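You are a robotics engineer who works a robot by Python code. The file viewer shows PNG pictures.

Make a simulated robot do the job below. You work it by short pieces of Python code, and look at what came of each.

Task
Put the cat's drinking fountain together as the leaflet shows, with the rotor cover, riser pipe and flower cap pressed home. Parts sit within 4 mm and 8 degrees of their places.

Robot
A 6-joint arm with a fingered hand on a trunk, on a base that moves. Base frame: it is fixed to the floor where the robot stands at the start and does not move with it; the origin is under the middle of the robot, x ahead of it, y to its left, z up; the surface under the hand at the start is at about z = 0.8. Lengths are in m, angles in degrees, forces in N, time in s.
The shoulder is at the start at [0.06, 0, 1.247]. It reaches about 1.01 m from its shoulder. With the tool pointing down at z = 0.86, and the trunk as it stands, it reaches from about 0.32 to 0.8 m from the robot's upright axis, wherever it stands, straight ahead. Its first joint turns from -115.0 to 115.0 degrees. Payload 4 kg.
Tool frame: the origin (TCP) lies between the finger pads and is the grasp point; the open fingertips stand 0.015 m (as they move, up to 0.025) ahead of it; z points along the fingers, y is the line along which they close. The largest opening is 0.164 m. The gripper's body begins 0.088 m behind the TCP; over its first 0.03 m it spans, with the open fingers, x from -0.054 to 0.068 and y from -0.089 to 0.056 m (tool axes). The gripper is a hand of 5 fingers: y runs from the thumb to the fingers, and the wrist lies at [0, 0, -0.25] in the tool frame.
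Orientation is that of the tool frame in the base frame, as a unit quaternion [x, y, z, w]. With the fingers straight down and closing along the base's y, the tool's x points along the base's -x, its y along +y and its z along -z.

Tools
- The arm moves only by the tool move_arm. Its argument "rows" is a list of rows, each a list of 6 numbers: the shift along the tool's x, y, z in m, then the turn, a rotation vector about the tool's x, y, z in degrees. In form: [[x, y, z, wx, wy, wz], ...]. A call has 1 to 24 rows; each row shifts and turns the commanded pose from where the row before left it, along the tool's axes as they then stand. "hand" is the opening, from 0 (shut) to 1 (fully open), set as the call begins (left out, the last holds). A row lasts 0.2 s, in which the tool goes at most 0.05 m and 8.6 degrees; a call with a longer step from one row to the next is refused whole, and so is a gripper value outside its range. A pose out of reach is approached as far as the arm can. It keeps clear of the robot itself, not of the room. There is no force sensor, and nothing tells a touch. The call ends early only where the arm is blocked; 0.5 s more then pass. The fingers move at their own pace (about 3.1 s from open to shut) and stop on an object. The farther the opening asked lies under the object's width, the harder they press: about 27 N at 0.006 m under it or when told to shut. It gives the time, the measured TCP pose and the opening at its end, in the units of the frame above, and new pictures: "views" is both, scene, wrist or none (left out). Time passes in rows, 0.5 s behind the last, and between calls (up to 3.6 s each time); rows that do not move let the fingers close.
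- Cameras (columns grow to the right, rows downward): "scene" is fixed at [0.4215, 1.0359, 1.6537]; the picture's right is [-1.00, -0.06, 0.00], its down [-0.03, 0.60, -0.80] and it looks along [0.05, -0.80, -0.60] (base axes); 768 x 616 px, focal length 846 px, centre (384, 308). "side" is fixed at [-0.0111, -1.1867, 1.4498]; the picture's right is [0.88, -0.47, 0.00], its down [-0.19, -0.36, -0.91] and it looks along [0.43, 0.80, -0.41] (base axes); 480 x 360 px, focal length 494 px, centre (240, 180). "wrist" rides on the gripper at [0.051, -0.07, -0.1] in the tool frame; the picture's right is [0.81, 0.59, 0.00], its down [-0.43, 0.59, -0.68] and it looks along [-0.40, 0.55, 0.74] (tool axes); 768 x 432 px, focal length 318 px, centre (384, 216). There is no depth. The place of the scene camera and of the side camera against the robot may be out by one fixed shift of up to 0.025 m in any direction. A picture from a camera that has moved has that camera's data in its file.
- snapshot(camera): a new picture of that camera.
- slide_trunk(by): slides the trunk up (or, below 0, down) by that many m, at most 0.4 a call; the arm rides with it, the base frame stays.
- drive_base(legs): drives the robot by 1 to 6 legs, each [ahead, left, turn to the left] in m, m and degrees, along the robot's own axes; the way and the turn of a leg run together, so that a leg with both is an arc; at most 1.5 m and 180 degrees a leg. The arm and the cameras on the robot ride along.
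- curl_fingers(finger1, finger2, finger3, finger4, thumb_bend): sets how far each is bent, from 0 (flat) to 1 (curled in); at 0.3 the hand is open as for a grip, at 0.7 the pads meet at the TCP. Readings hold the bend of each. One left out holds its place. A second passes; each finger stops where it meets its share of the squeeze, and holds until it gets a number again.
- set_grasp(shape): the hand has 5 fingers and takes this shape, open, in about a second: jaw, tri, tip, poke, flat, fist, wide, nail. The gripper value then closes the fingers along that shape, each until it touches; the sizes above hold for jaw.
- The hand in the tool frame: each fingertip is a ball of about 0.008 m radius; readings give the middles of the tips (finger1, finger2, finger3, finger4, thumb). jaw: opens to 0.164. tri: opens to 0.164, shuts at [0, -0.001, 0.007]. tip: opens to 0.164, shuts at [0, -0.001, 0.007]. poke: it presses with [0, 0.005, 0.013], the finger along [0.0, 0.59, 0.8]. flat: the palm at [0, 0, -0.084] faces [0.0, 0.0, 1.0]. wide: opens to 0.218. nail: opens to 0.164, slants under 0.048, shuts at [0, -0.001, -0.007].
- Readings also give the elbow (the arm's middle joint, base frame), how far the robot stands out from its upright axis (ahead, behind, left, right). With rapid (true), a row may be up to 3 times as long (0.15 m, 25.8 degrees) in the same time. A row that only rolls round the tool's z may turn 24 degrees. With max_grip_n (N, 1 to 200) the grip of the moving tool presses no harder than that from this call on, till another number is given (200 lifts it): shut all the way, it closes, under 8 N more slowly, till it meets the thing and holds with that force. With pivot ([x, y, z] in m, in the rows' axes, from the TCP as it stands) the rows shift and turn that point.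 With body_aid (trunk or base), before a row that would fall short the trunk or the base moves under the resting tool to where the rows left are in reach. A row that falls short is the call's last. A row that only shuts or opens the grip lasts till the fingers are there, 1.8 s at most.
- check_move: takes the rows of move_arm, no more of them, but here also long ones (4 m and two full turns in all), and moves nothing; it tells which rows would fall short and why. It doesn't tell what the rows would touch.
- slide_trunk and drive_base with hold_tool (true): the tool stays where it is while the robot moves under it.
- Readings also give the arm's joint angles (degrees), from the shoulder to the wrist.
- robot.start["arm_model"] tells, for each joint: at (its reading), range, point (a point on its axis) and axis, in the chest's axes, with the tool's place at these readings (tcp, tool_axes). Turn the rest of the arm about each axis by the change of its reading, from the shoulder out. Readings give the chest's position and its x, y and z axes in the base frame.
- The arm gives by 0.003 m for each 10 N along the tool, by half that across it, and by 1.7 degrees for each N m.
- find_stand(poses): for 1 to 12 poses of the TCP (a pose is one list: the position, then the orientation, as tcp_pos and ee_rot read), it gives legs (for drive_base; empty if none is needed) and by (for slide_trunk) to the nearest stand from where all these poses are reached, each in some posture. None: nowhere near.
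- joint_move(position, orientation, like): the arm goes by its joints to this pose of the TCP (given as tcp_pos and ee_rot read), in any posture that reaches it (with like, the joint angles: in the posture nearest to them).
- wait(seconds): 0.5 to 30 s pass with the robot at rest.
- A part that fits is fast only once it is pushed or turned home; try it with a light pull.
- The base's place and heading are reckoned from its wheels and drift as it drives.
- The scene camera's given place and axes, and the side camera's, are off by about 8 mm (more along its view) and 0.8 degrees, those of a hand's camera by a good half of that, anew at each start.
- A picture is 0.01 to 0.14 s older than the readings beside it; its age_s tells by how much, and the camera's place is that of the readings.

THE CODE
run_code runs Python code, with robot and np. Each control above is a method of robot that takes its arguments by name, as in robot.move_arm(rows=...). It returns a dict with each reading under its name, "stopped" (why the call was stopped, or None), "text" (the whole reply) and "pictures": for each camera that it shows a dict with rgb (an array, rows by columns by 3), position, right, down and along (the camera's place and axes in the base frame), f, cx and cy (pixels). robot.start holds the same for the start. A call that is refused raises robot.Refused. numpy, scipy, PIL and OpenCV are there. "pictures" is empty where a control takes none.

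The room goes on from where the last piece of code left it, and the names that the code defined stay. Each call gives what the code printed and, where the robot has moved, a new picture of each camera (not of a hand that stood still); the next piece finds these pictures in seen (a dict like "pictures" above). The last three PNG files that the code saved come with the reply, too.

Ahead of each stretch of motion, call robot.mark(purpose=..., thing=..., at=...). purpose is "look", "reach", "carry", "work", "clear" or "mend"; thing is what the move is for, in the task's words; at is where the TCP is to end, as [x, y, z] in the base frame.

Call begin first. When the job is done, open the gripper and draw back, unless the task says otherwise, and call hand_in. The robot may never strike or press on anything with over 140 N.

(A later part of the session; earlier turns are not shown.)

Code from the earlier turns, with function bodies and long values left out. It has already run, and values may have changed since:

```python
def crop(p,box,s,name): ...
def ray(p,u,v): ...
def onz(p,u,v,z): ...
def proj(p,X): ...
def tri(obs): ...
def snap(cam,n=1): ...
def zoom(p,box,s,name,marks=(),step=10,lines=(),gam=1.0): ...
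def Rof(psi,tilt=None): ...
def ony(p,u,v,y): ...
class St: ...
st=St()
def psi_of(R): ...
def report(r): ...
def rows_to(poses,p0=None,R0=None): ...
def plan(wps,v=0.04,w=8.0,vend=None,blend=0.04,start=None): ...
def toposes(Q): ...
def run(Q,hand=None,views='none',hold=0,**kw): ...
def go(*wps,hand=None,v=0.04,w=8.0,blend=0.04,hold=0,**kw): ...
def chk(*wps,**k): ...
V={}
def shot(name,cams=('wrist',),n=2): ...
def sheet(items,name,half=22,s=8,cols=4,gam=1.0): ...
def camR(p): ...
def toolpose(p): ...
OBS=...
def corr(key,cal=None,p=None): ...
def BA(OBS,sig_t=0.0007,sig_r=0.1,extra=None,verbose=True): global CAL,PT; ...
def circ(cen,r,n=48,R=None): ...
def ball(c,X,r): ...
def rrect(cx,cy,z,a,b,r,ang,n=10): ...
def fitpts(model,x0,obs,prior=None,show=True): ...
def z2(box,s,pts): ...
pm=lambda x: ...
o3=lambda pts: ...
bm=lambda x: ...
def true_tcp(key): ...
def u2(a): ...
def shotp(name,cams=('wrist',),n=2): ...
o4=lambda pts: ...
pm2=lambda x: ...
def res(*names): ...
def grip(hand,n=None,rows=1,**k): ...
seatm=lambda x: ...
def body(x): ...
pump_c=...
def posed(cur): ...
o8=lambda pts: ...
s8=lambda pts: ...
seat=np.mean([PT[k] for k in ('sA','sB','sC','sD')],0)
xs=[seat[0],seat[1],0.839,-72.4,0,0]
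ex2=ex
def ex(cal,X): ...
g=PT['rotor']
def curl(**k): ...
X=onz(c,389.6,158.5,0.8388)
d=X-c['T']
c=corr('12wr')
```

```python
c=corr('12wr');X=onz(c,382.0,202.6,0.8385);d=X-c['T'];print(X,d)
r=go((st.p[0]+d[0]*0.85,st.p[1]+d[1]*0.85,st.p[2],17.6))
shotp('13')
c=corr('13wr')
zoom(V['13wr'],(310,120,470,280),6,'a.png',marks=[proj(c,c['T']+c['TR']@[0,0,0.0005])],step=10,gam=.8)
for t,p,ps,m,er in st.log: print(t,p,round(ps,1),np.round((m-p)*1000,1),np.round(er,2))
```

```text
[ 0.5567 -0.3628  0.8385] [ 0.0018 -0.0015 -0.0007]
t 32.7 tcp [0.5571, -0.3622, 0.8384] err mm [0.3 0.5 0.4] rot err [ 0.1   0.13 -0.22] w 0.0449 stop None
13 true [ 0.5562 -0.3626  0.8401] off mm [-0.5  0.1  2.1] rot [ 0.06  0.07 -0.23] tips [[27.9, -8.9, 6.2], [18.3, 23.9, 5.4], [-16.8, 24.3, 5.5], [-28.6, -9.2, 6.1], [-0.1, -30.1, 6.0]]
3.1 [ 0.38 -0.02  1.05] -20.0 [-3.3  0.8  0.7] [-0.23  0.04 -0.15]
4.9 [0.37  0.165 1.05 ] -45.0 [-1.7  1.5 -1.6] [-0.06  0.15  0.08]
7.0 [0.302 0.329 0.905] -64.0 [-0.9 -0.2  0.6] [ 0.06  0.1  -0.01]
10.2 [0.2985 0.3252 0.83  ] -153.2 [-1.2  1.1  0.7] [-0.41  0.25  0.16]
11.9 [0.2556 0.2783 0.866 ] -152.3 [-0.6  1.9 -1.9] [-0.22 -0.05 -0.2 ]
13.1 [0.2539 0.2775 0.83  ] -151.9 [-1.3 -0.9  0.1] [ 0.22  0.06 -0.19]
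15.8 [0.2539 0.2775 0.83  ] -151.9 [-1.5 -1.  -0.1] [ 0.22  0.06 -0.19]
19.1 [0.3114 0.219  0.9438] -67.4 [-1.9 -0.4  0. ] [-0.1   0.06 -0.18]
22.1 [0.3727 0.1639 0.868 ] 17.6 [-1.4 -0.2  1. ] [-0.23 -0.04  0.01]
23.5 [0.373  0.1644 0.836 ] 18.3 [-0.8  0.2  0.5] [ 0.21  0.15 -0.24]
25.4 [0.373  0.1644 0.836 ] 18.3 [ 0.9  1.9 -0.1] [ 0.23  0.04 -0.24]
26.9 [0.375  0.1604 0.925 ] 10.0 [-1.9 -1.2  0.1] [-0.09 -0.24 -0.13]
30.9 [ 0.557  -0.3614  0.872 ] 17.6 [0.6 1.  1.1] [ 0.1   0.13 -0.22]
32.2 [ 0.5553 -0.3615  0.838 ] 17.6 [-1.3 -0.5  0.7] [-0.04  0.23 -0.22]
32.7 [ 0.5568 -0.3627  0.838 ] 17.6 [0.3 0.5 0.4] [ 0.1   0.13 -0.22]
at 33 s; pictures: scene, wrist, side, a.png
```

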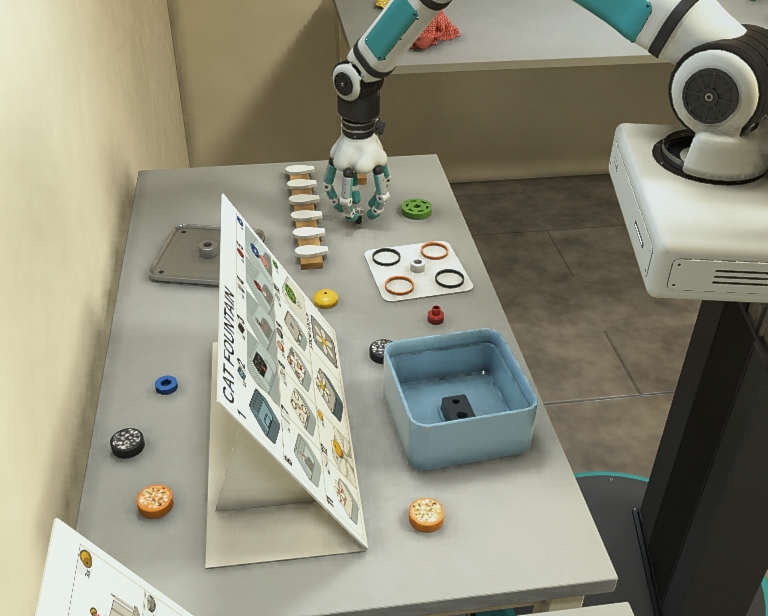

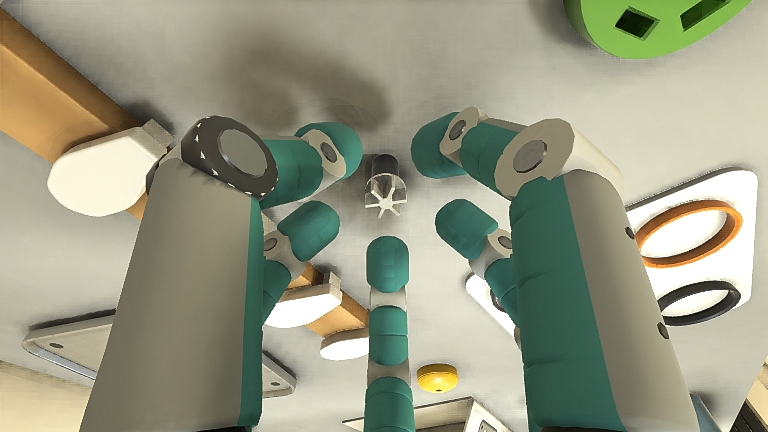

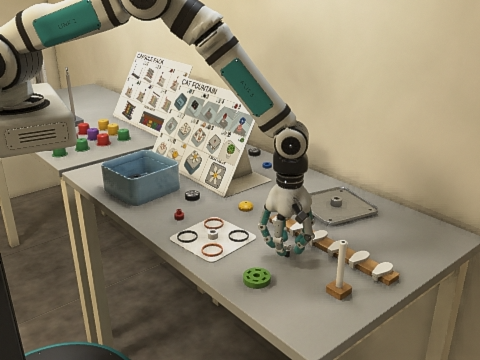

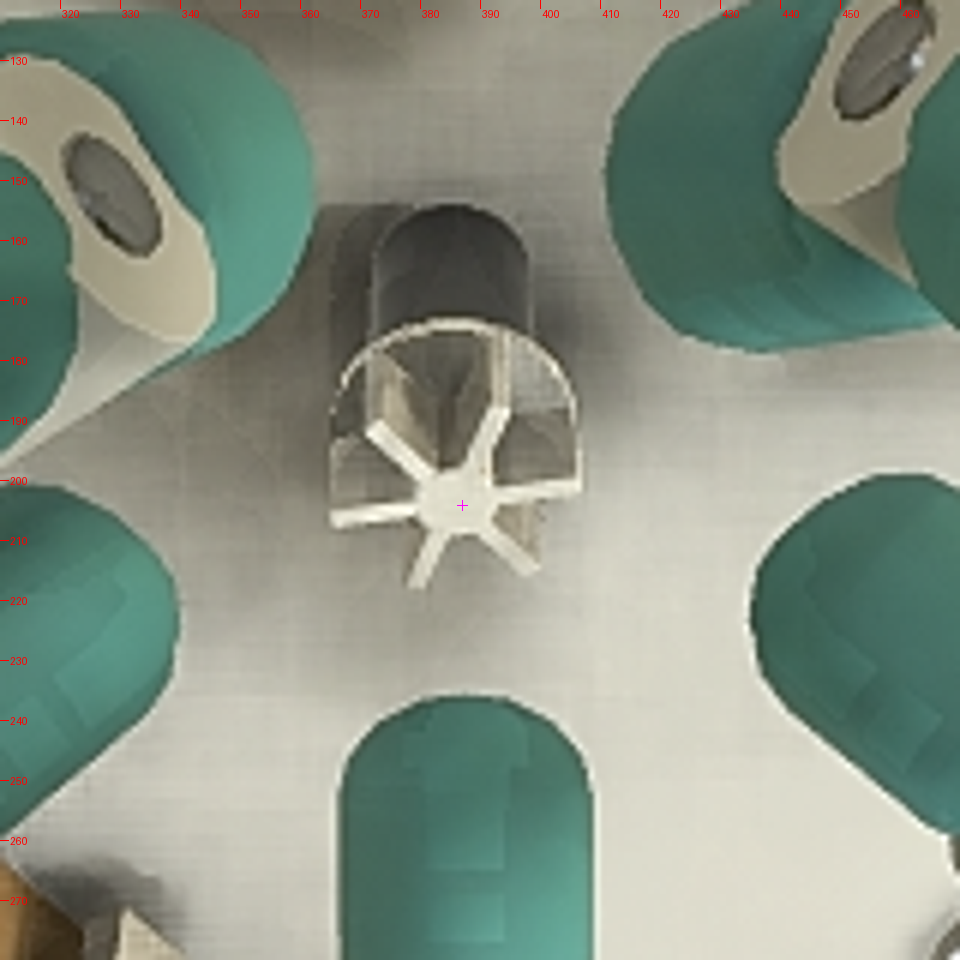

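```python
r=curl(finger2=0.74,finger3=0.74,thumb_bend=0.74)
shotp('14')
c=corr('14wr')
zoom(V['14wr'],(310,120,470,280),6,'a.png',marks=[proj(c,c['T']+c['TR']@[0,0,0.0005])],step=10,gam=.8)
```

```text
t 34.0 tcp [0.5568, -0.362, 0.8383] err mm [0.  0.7 0.3] rot err [ 0.1   0.13 -0.22] w 0.0142 stop None
tips [[27.9, -8.9, 6.2], [13.6, 19.1, 5.8], [-14.3, 17.6, 6.3], [-28.6, -9.2, 6.1], [0.3, -17.3, 4.7]] [0.6, 0.63, 0.63, 0.59, 0.64]
14 true [ 0.556  -0.3624  0.84  ] off mm [-0.8  0.4  2. ] rot [ 0.08  0.09 -0.23] tips [[27.9, -8.9, 6.2], [13.6, 19.1, 5.8], [-14.3, 17.6, 6.3], [-28.6, -9.2, 6.1], [0.3, -17.3, 4.7]]
at 34 s; pictures: scene, wrist, side, a.png
```

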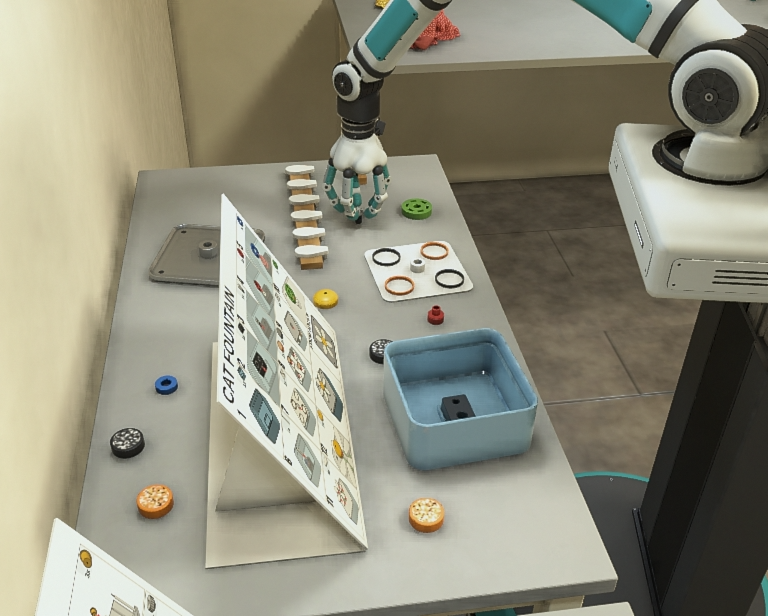

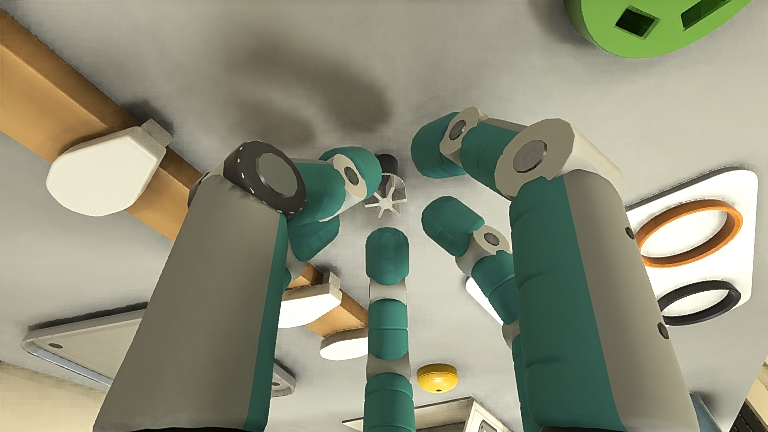

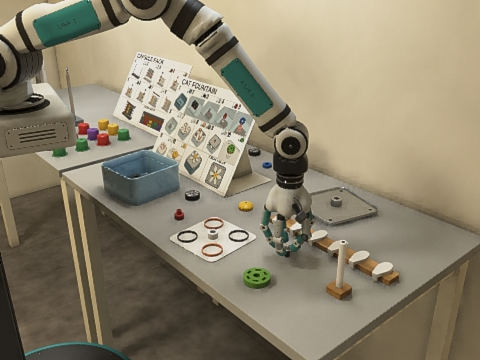

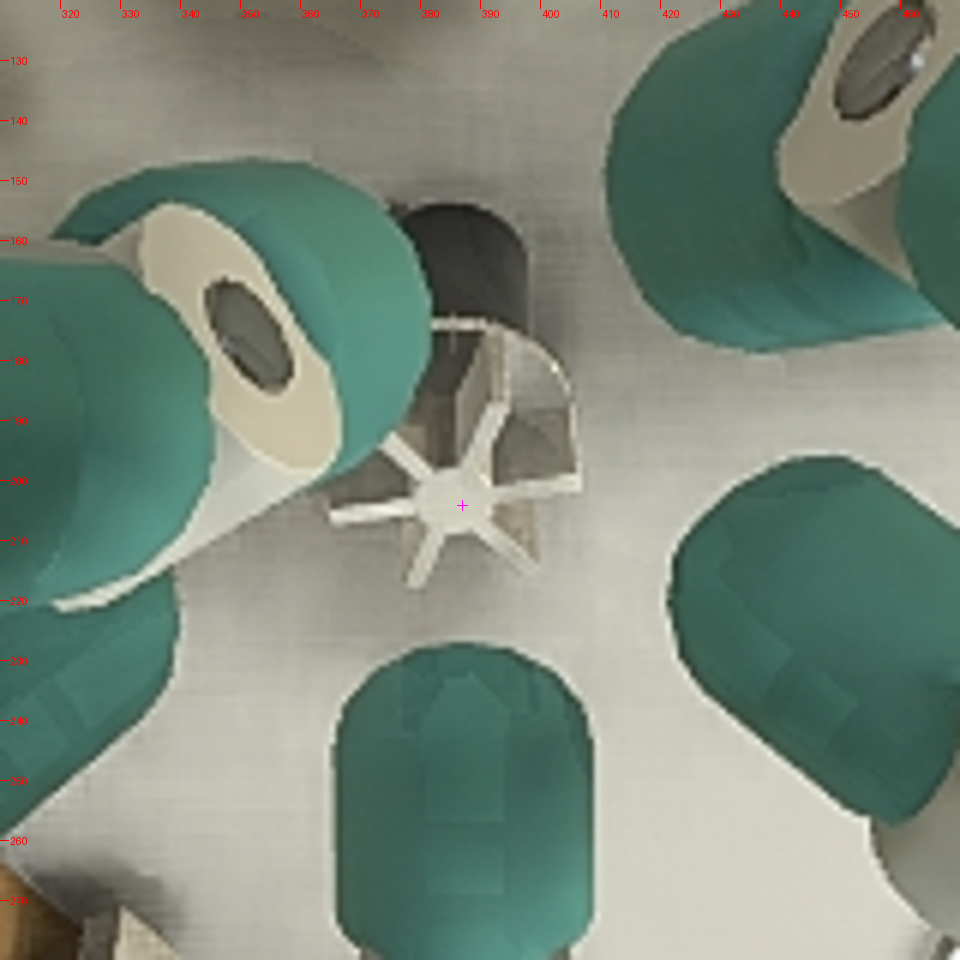

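```python
r=robot.wait(seconds=1.0);report(r);print(r['bend'])
shotp('15')
c=corr('15wr')
zoom(V['15wr'],(310,120,470,280),6,'a.png',marks=[proj(c,c['T']+c['TR']@[0,0,0.0005])],step=10,gam=.8)
```

```text
t 35.0 tcp [0.5552, -0.3609, 0.8392] err mm [-1.6  1.8  1.2] rot err [ 0.1   0.13 -0.22] w 0.0133 stop None
[0.6, 0.64, 0.64, 0.59, 0.67]
15 true [ 0.5569 -0.3614  0.8394] off mm [0.2 1.3 1.4] rot [ 0.08  0.2  -0.17] tips [[27.9, -8.9, 6.2], [10.9, 15.6, 7.1], [-12.1, 15.6, 7.0], [-28.6, -9.2, 6.1], [-0.4, -7.9, 3.8]]
at 35 s; pictures: scene, wrist, side, a.png
```

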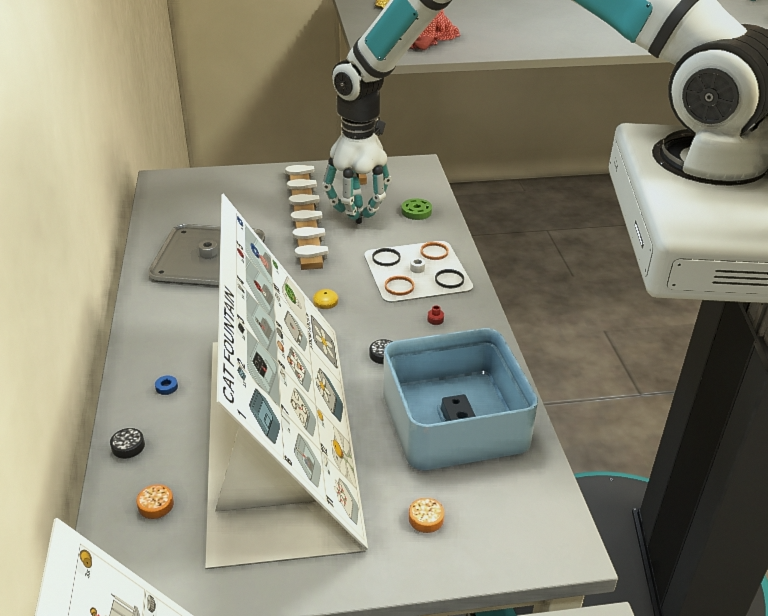

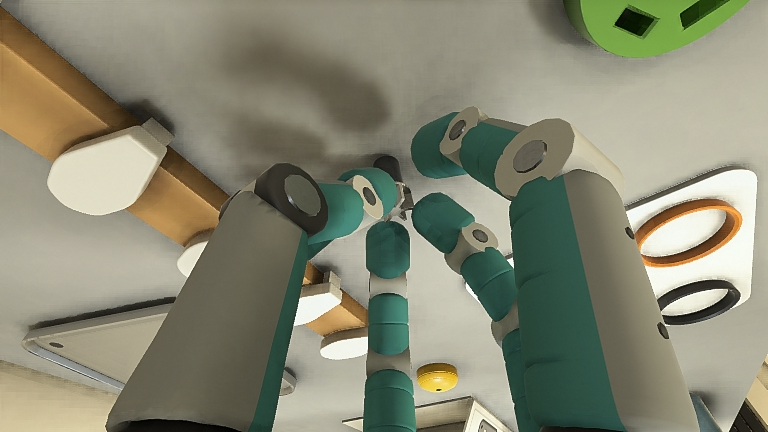

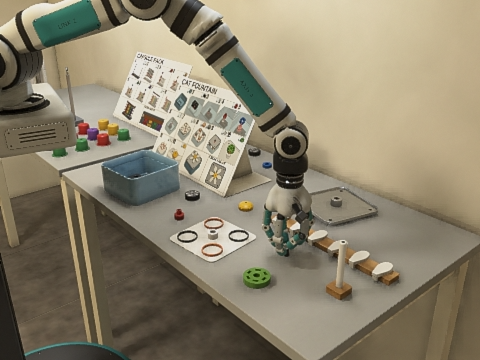

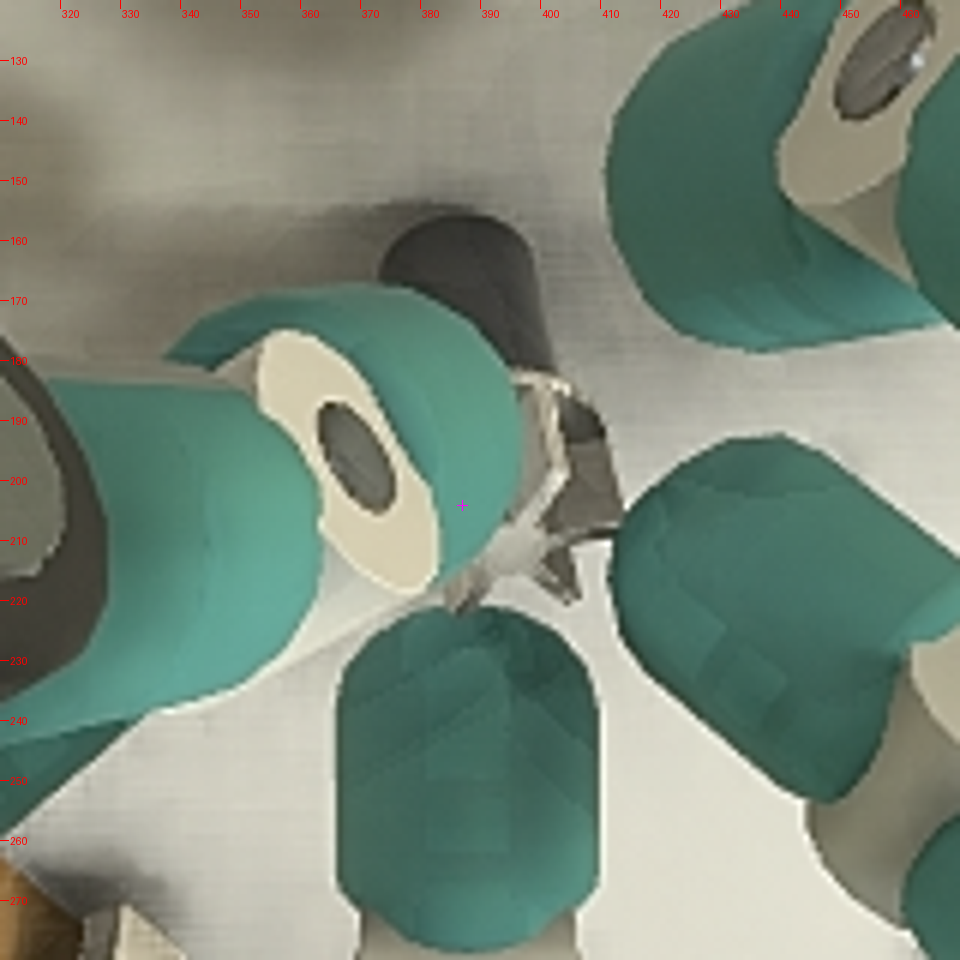

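```python
robot.mark(purpose='mend',thing='rotor',at=[float(x) for x in st.p])
r=grip(0.17,rows=2)
shotp('16')
c=corr('16wr')
zoom(V['16wr'],(310,120,470,280),6,'a.png',marks=[proj(c,c['T']+c['TR']@[0,0,0.0005])],step=10,gam=.8)
```

```text
t 36.5 tcp [0.5561, -0.3617, 0.8376] err mm [-0.7  1.  -0.4] rot err [ 0.1   0.13 -0.22] w 0.0322 stop None
tips [[26.8, -9.2, 5.9], [12.4, 18.1, 7.1], [-13.1, 18.1, 7.7], [-28.1, -9.2, 6.1], [-0.3, -21.2, 5.9]] [0.6, 0.63, 0.63, 0.6, 0.63]
16 true [ 0.5571 -0.3607  0.8398] off mm [0.3 2.  1.8] rot [ 0.12  0.23 -0.23] tips [[26.8, -9.2, 5.9], [12.4, 18.1, 7.1], [-13.1, 18.1, 7.7], [-28.1, -9.2, 6.1], [-0.3, -21.2, 5.9]]
at 36 s; pictures: scene, wrist, side, a.png
```

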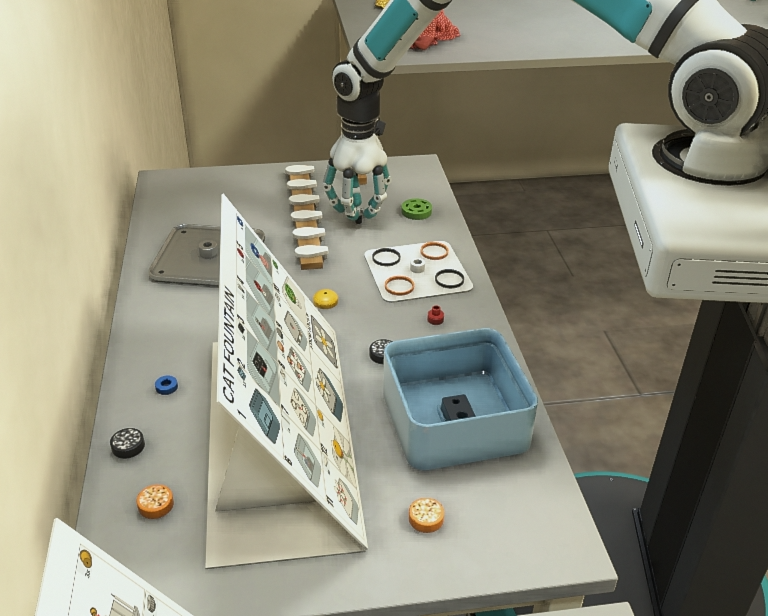

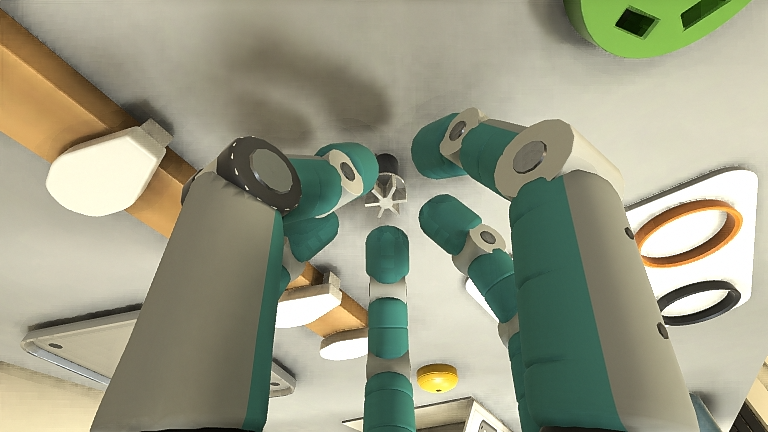

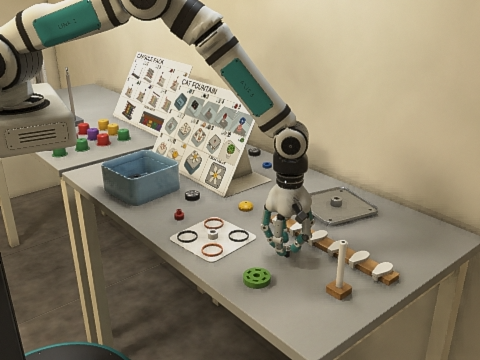

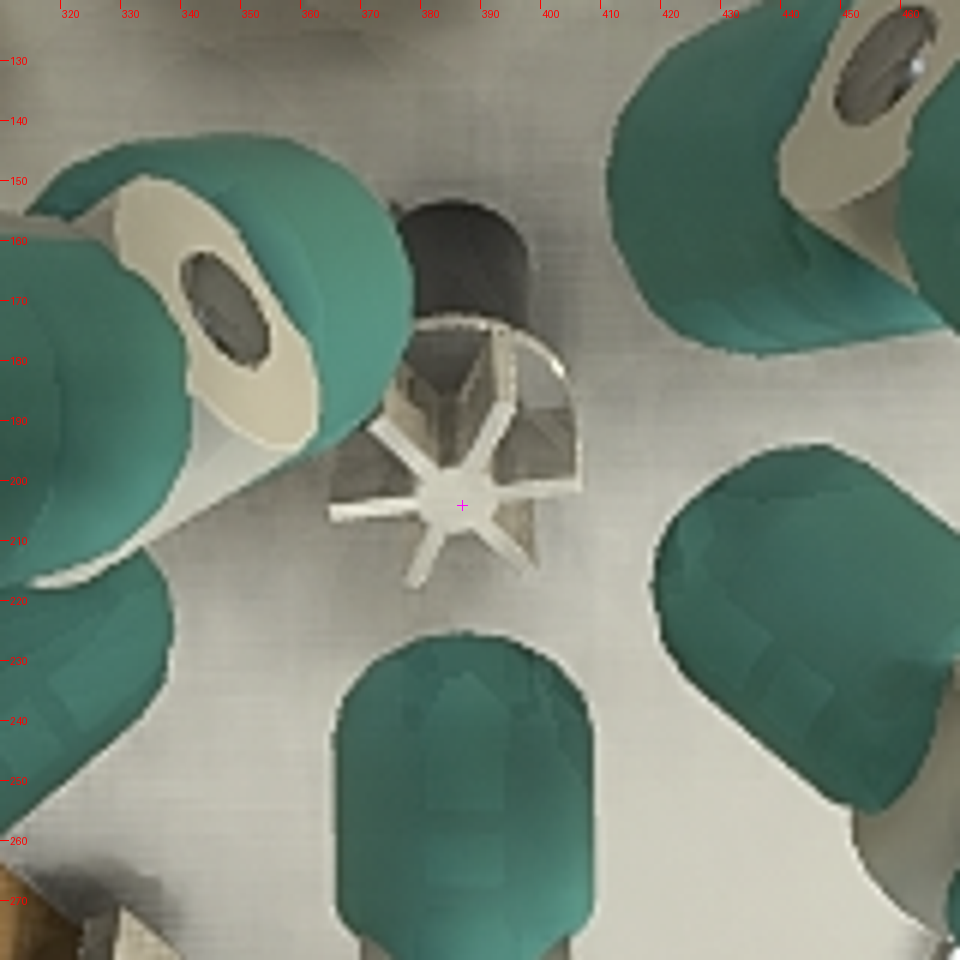

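```python
r=grip(0.0,8)
shotp('17')
c=corr('17wr')
zoom(V['17wr'],(310,120,470,280),6,'a.png',marks=[proj(c,c['T']+c['TR']@[0,0,0.0005])],step=10,gam=.8)
```

```text
t 37.8 tcp [0.5562, -0.3618, 0.8381] err mm [-0.6  0.9  0.1] rot err [ 0.1   0.13 -0.22] w 0.0126 stop None
tips [[13.9, -4.0, 7.8], [7.5, 12.4, 7.2], [-9.2, 12.9, 6.8], [-15.2, -5.7, 8.4], [0.2, -14.8, 6.1]] [0.66, 0.67, 0.66, 0.65, 0.66]
17 true [ 0.5572 -0.3607  0.8403] off mm [0.4 2.  2.3] rot [ 0.11  0.21 -0.23] tips [[13.9, -4.0, 7.8], [7.5, 12.4, 7.2], [-9.2, 12.9, 6.8], [-15.2, -5.7, 8.4], [0.2, -14.8, 6.1]]
at 38 s; pictures: scene, wrist, side, a.png
```

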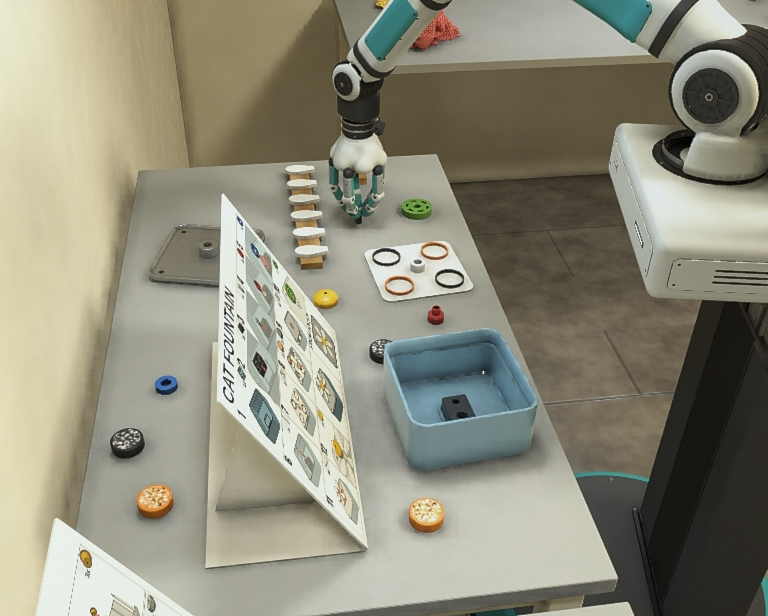

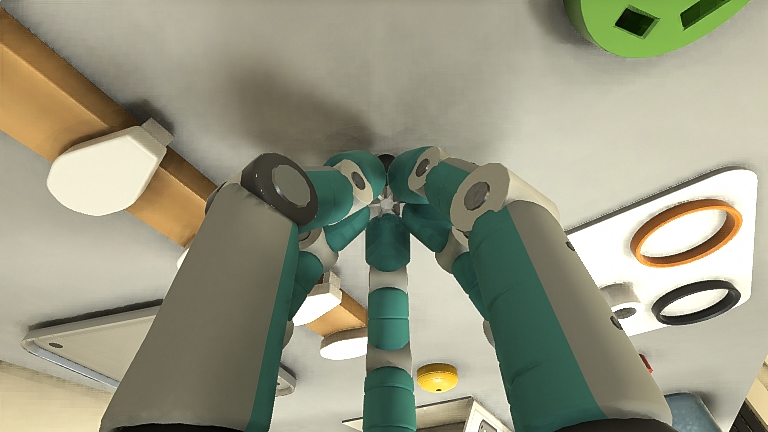

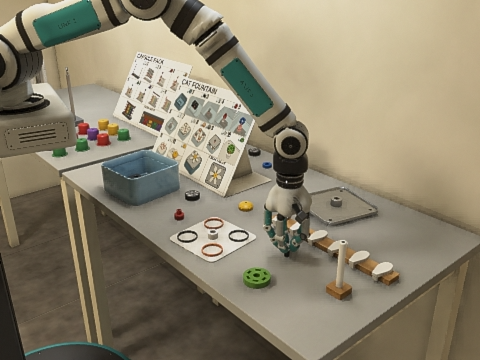

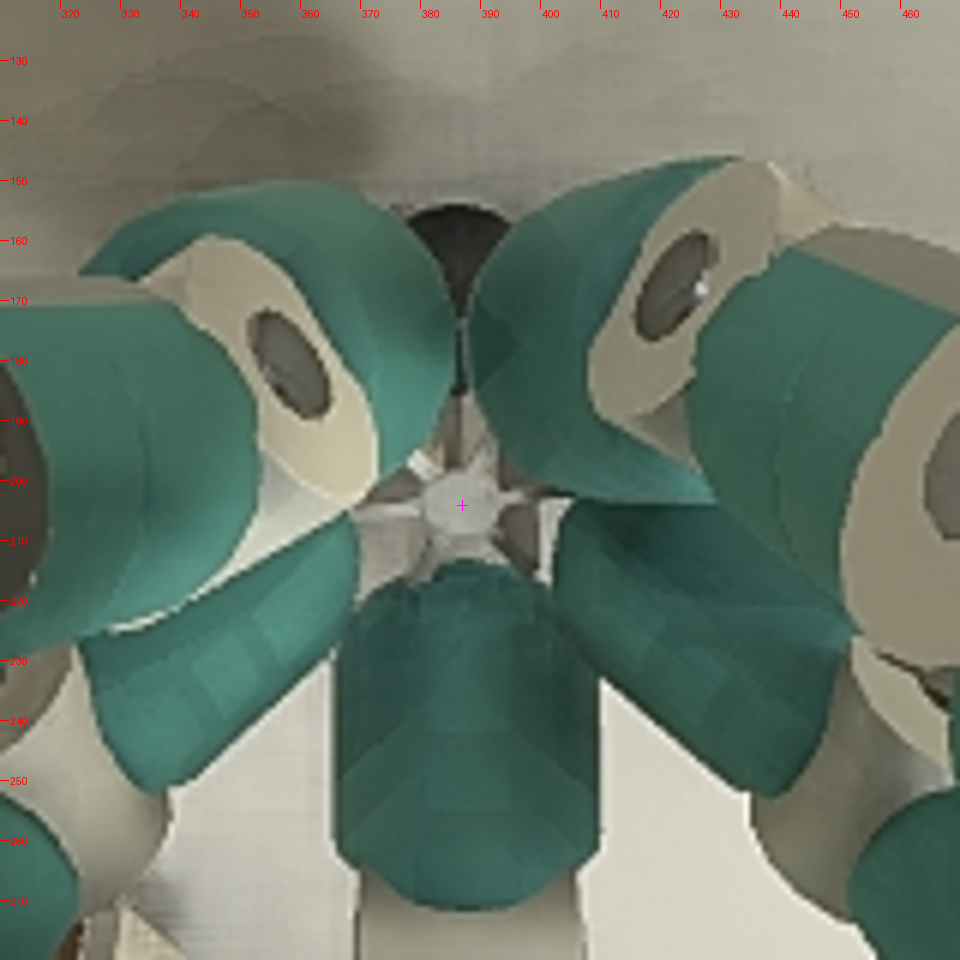

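```python
H=PT['pbig4'].copy()
t=H[:2]+np.array([0.0008,-0.0003])
robot.mark(purpose='carry',thing='rotor',at=[t[0],t[1],0.855])
r=go((st.p[0],st.p[1],0.90,17.6),(0.42,0.03,0.955,17.6),(t[0],t[1],0.95,17.6),(t[0],t[1],0.889,17.6),v=0.04,blend=0.035)
shotp('18',('wrist','scene'))
c=corr('18wr')
xs=[*(H[:2]+0.0111*u2(-72.3)),H[2],-72.3,0,0]
zoom(V['18wr'],(310,70,470,230),7,'a.png',lines=[proj(c,l) for l in posed(pump_c)(xs)[2:]],step=10,gam=.7)
zoom(V['18sc'],(420,350,510,430),12,'b.png',step=5,gam=.7)
```

```text
t 42.6 tcp [0.3666, 0.1892, 0.8892] err mm [-0.6  2.8  0.2] rot err [-0.02  0.11 -0.22] w 0.0 stop None
18 true [0.3668 0.1868 0.8901] off mm [-0.4  0.5  1.1] rot [ 0.03  0.12 -0.24] tips [[10.5, -2.0, 9.7], [6.0, 9.6, 9.5], [-3.3, 3.7, 10.2], [-11.5, -4.3, 9.4], [-0.9, -7.3, 7.5]]
at 43 s; pictures: scene, wrist, side, a.png, b.png
```

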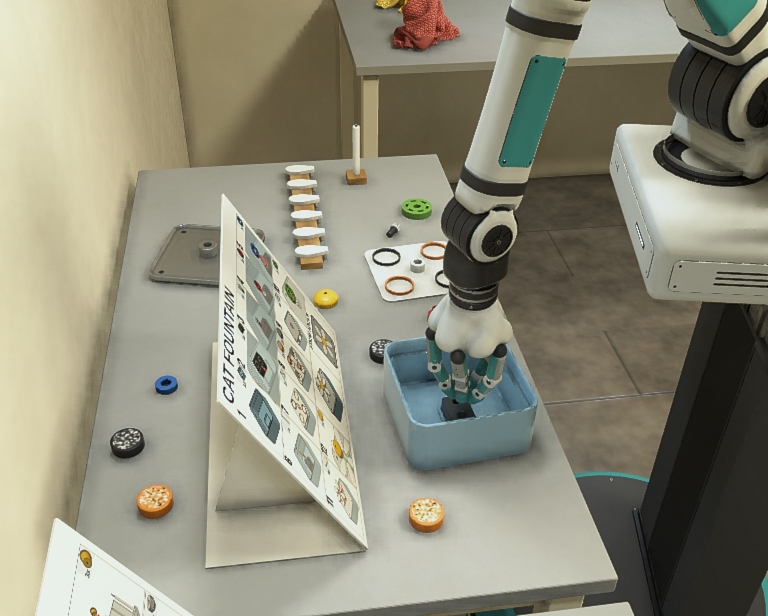

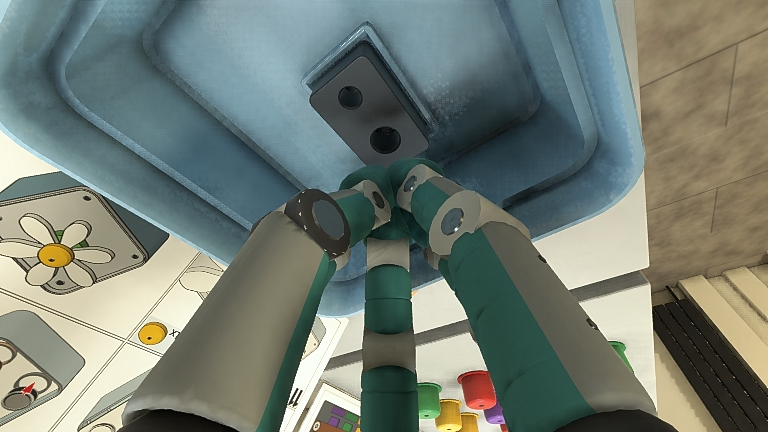

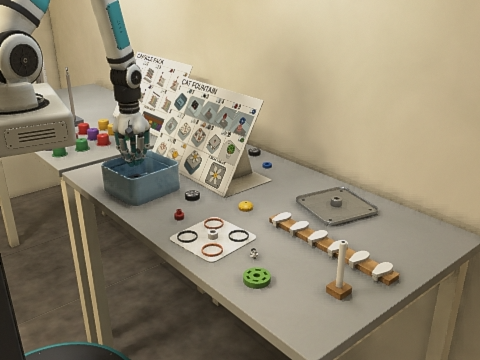

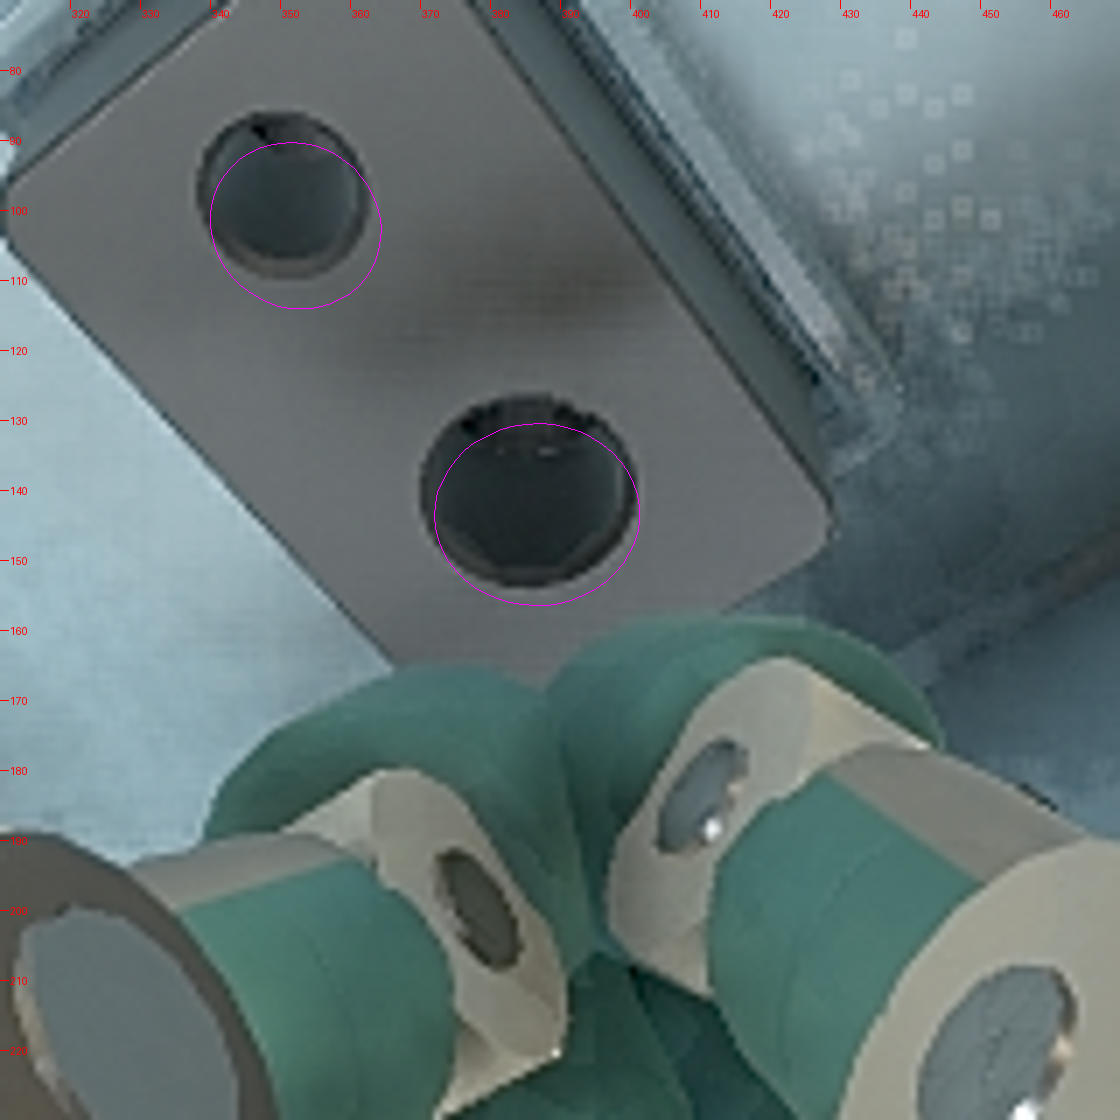

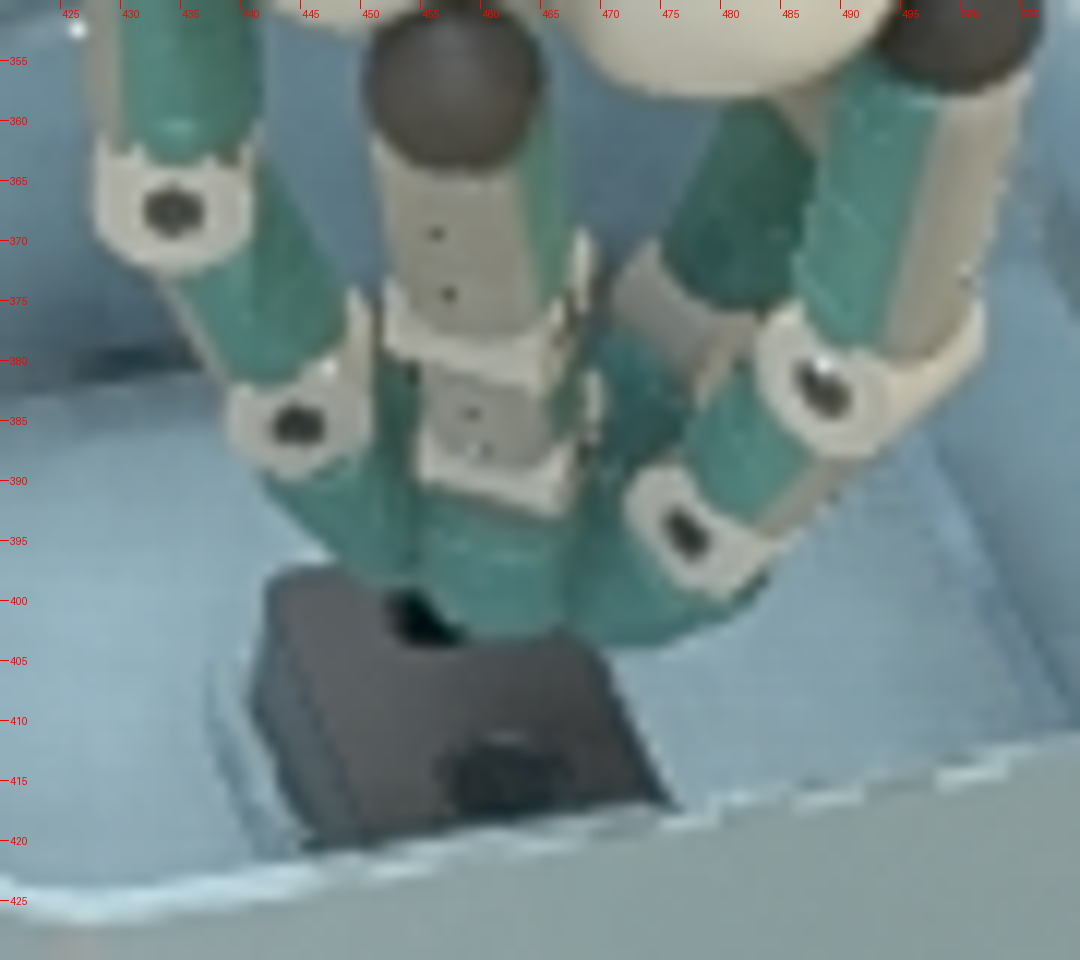

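```python
shot('18b',('scene','side'),4)
sheet([('18bsc',393,230),('18bsi',253,254)],'a.png',half=24,s=14,cols=2)
sheet([('18bsc',405,230),('18bsi',250,257)],'b.png',half=60,s=6,cols=2)
```

```text
at 43 s; pictures: a.png, b.png
```

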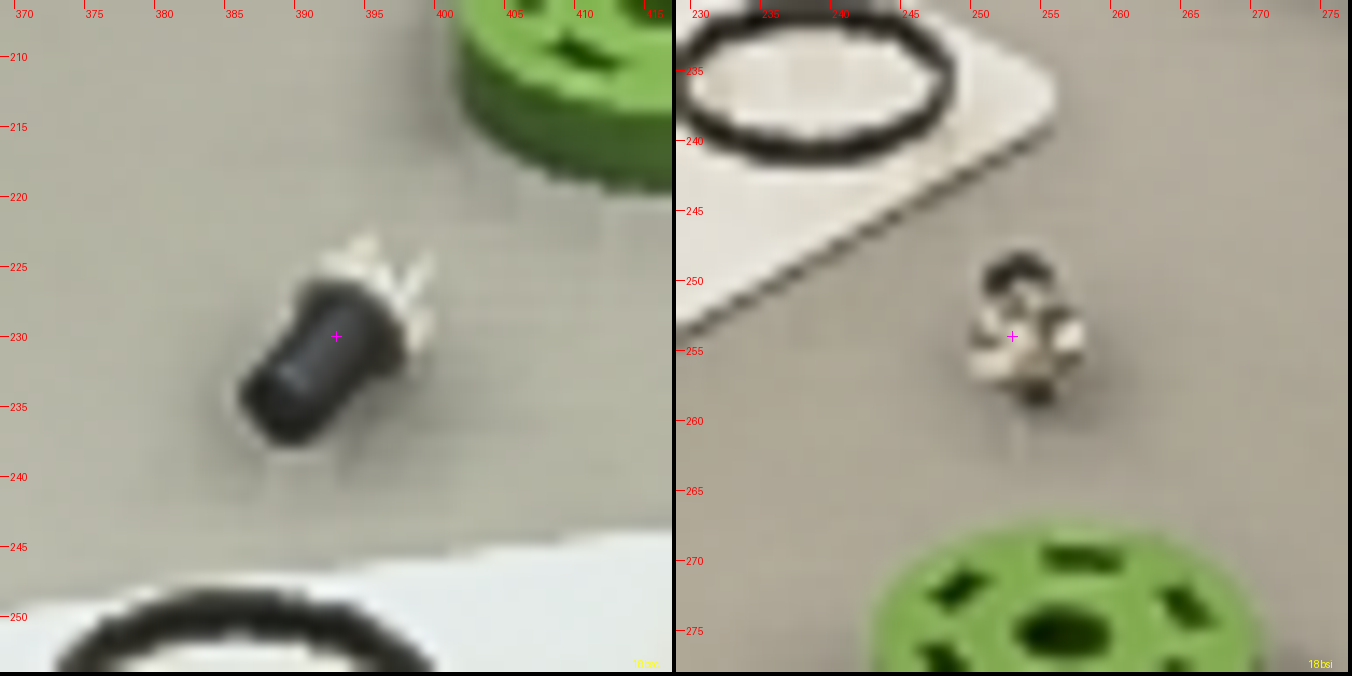

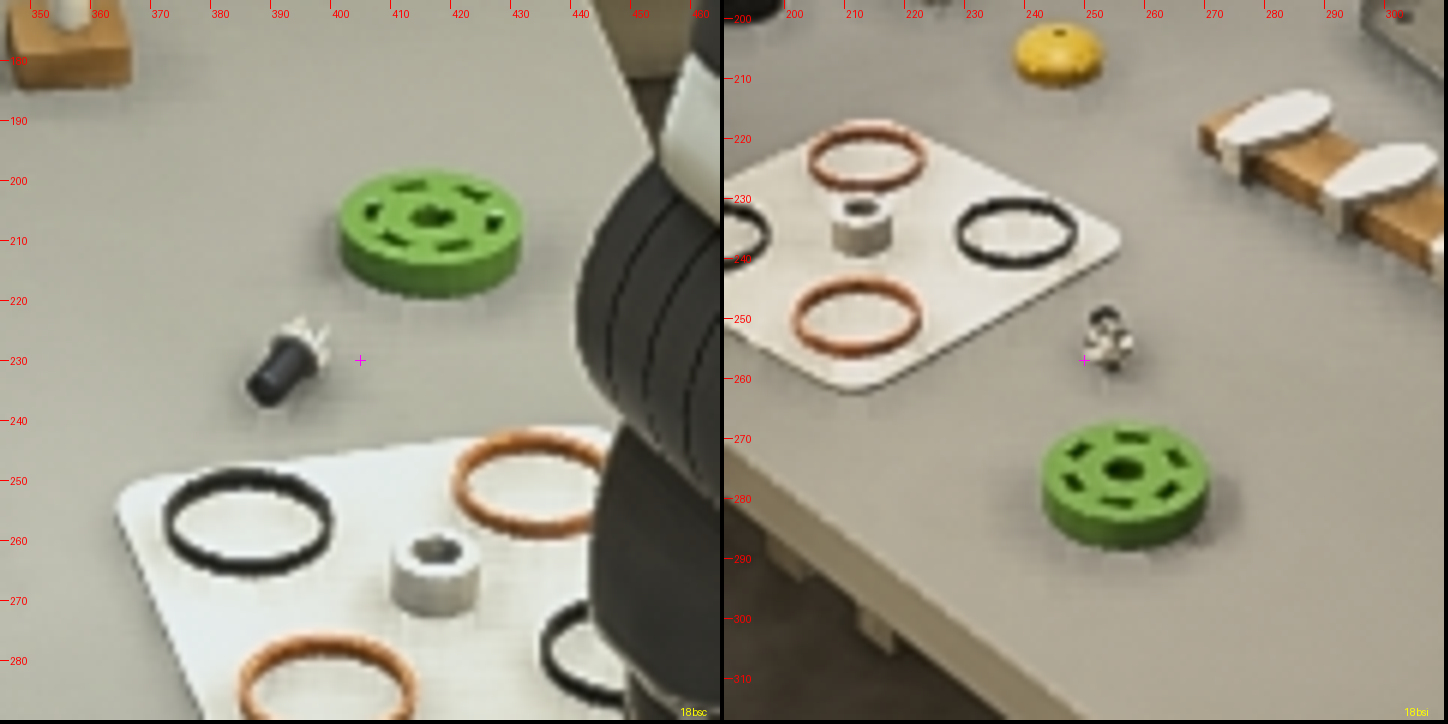

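```python
foot=onz(corr('sc'),389.3,234.5,0.8158);top=onz(corr('sc'),395.7,226.5,0.819)
print(foot,top,np.linalg.norm(foot-top),np.degrees(np.arctan2(*(foot-top)[1::-1])),proj(corr('si'),foot),proj(corr('si'),top))
robot.mark(purpose='mend',thing='rotor',at=[top[0],top[1],0.82])
r=go((st.p[0],st.p[1],0.95,17.6),(top[0]-0.012,top[1]-0.025,0.91,9),hand=0.3,v=0.045,blend=0.035)
r=robot.set_grasp(shape='poke');report(r);print(r['text'])
shotp('19',('wrist','scene','side'))
c=corr('19wr');T=c['T']+V['19wr']['tips']@c['TR'].T
zoom(V['19sc'],(340,90,460,240),8,'a.png',step=10,marks=[tuple(x) for x in proj(corr('sc'),T)])
zoom(V['19si'],(200,150,310,280),9,'b.png',step=10,marks=[tuple(x) for x in proj(corr('si'),T)])
```

```text
[ 0.4955 -0.3123  0.8158] [ 0.485  -0.3367  0.819 ] 0.02671241476972728 66.5256857793309 [253.4871 250.5916] [254.6854 255.5878]
t 46.8 tcp [0.472, -0.3586, 0.9096] err mm [-1.   3.1 -0.4] rot err [0.21 0.25 0.18] w 0.0486 stop None
t 48.4 tcp [0.4718, -0.3587, 0.9096] err mm [-1.2  3.  -0.4] rot err [0.21 0.25 0.18] w 0.0 stop None
time: 48.4
tcp_pos: [0.4718, -0.3587, 0.9096]
ee_rot: [-0.08, 0.997, 0.002, -0.002]
width: 0.0
shape: poke
bend: [0.75, 0.76, 0.76, 0.76, 0.86]
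fingertips: [[0.0234, -0.0077, -0.028], [0.0154, 0.0209, -0.0316], [-0.0149, 0.0191, -0.0318], [-0.0236, -0.008, -0.0286], [-0.0003, 0.0021, 0.0067]]
joint angles: [41.1, 45.5, 0.0, 98.8, 0.1, 35.9, -140.4]
elbow: [0.2685, -0.1835, 1.4646]
trunk travel left (down, up): [-0.775, 0.215]
robot x, y, heading: [-0.0024, 0.0006, -0.1]
stands out: [0.558, 0.308, 0.308, 0.463]
chest position: [0.0016, -0.0001, 1.2457]
chest axes: [[1.0, 0.0, -0.0013], [0.0, 1.0, 0.0006], [0.0013, -0.0006, 1.0]]
19 true [ 0.4732 -0.3597  0.9104] off mm [0.2 1.9 0.4] rot [0.31 0.21 0.29] tips [[23.4, -7.7, -28.0], [15.4, 20.9, -31.6], [-14.9, 19.1, -31.8], [-23.6, -8.0, -28.6], [-0.3, 2.1, 6.7]]
at 48 s; pictures: scene, wrist, side, a.png, b.png
```

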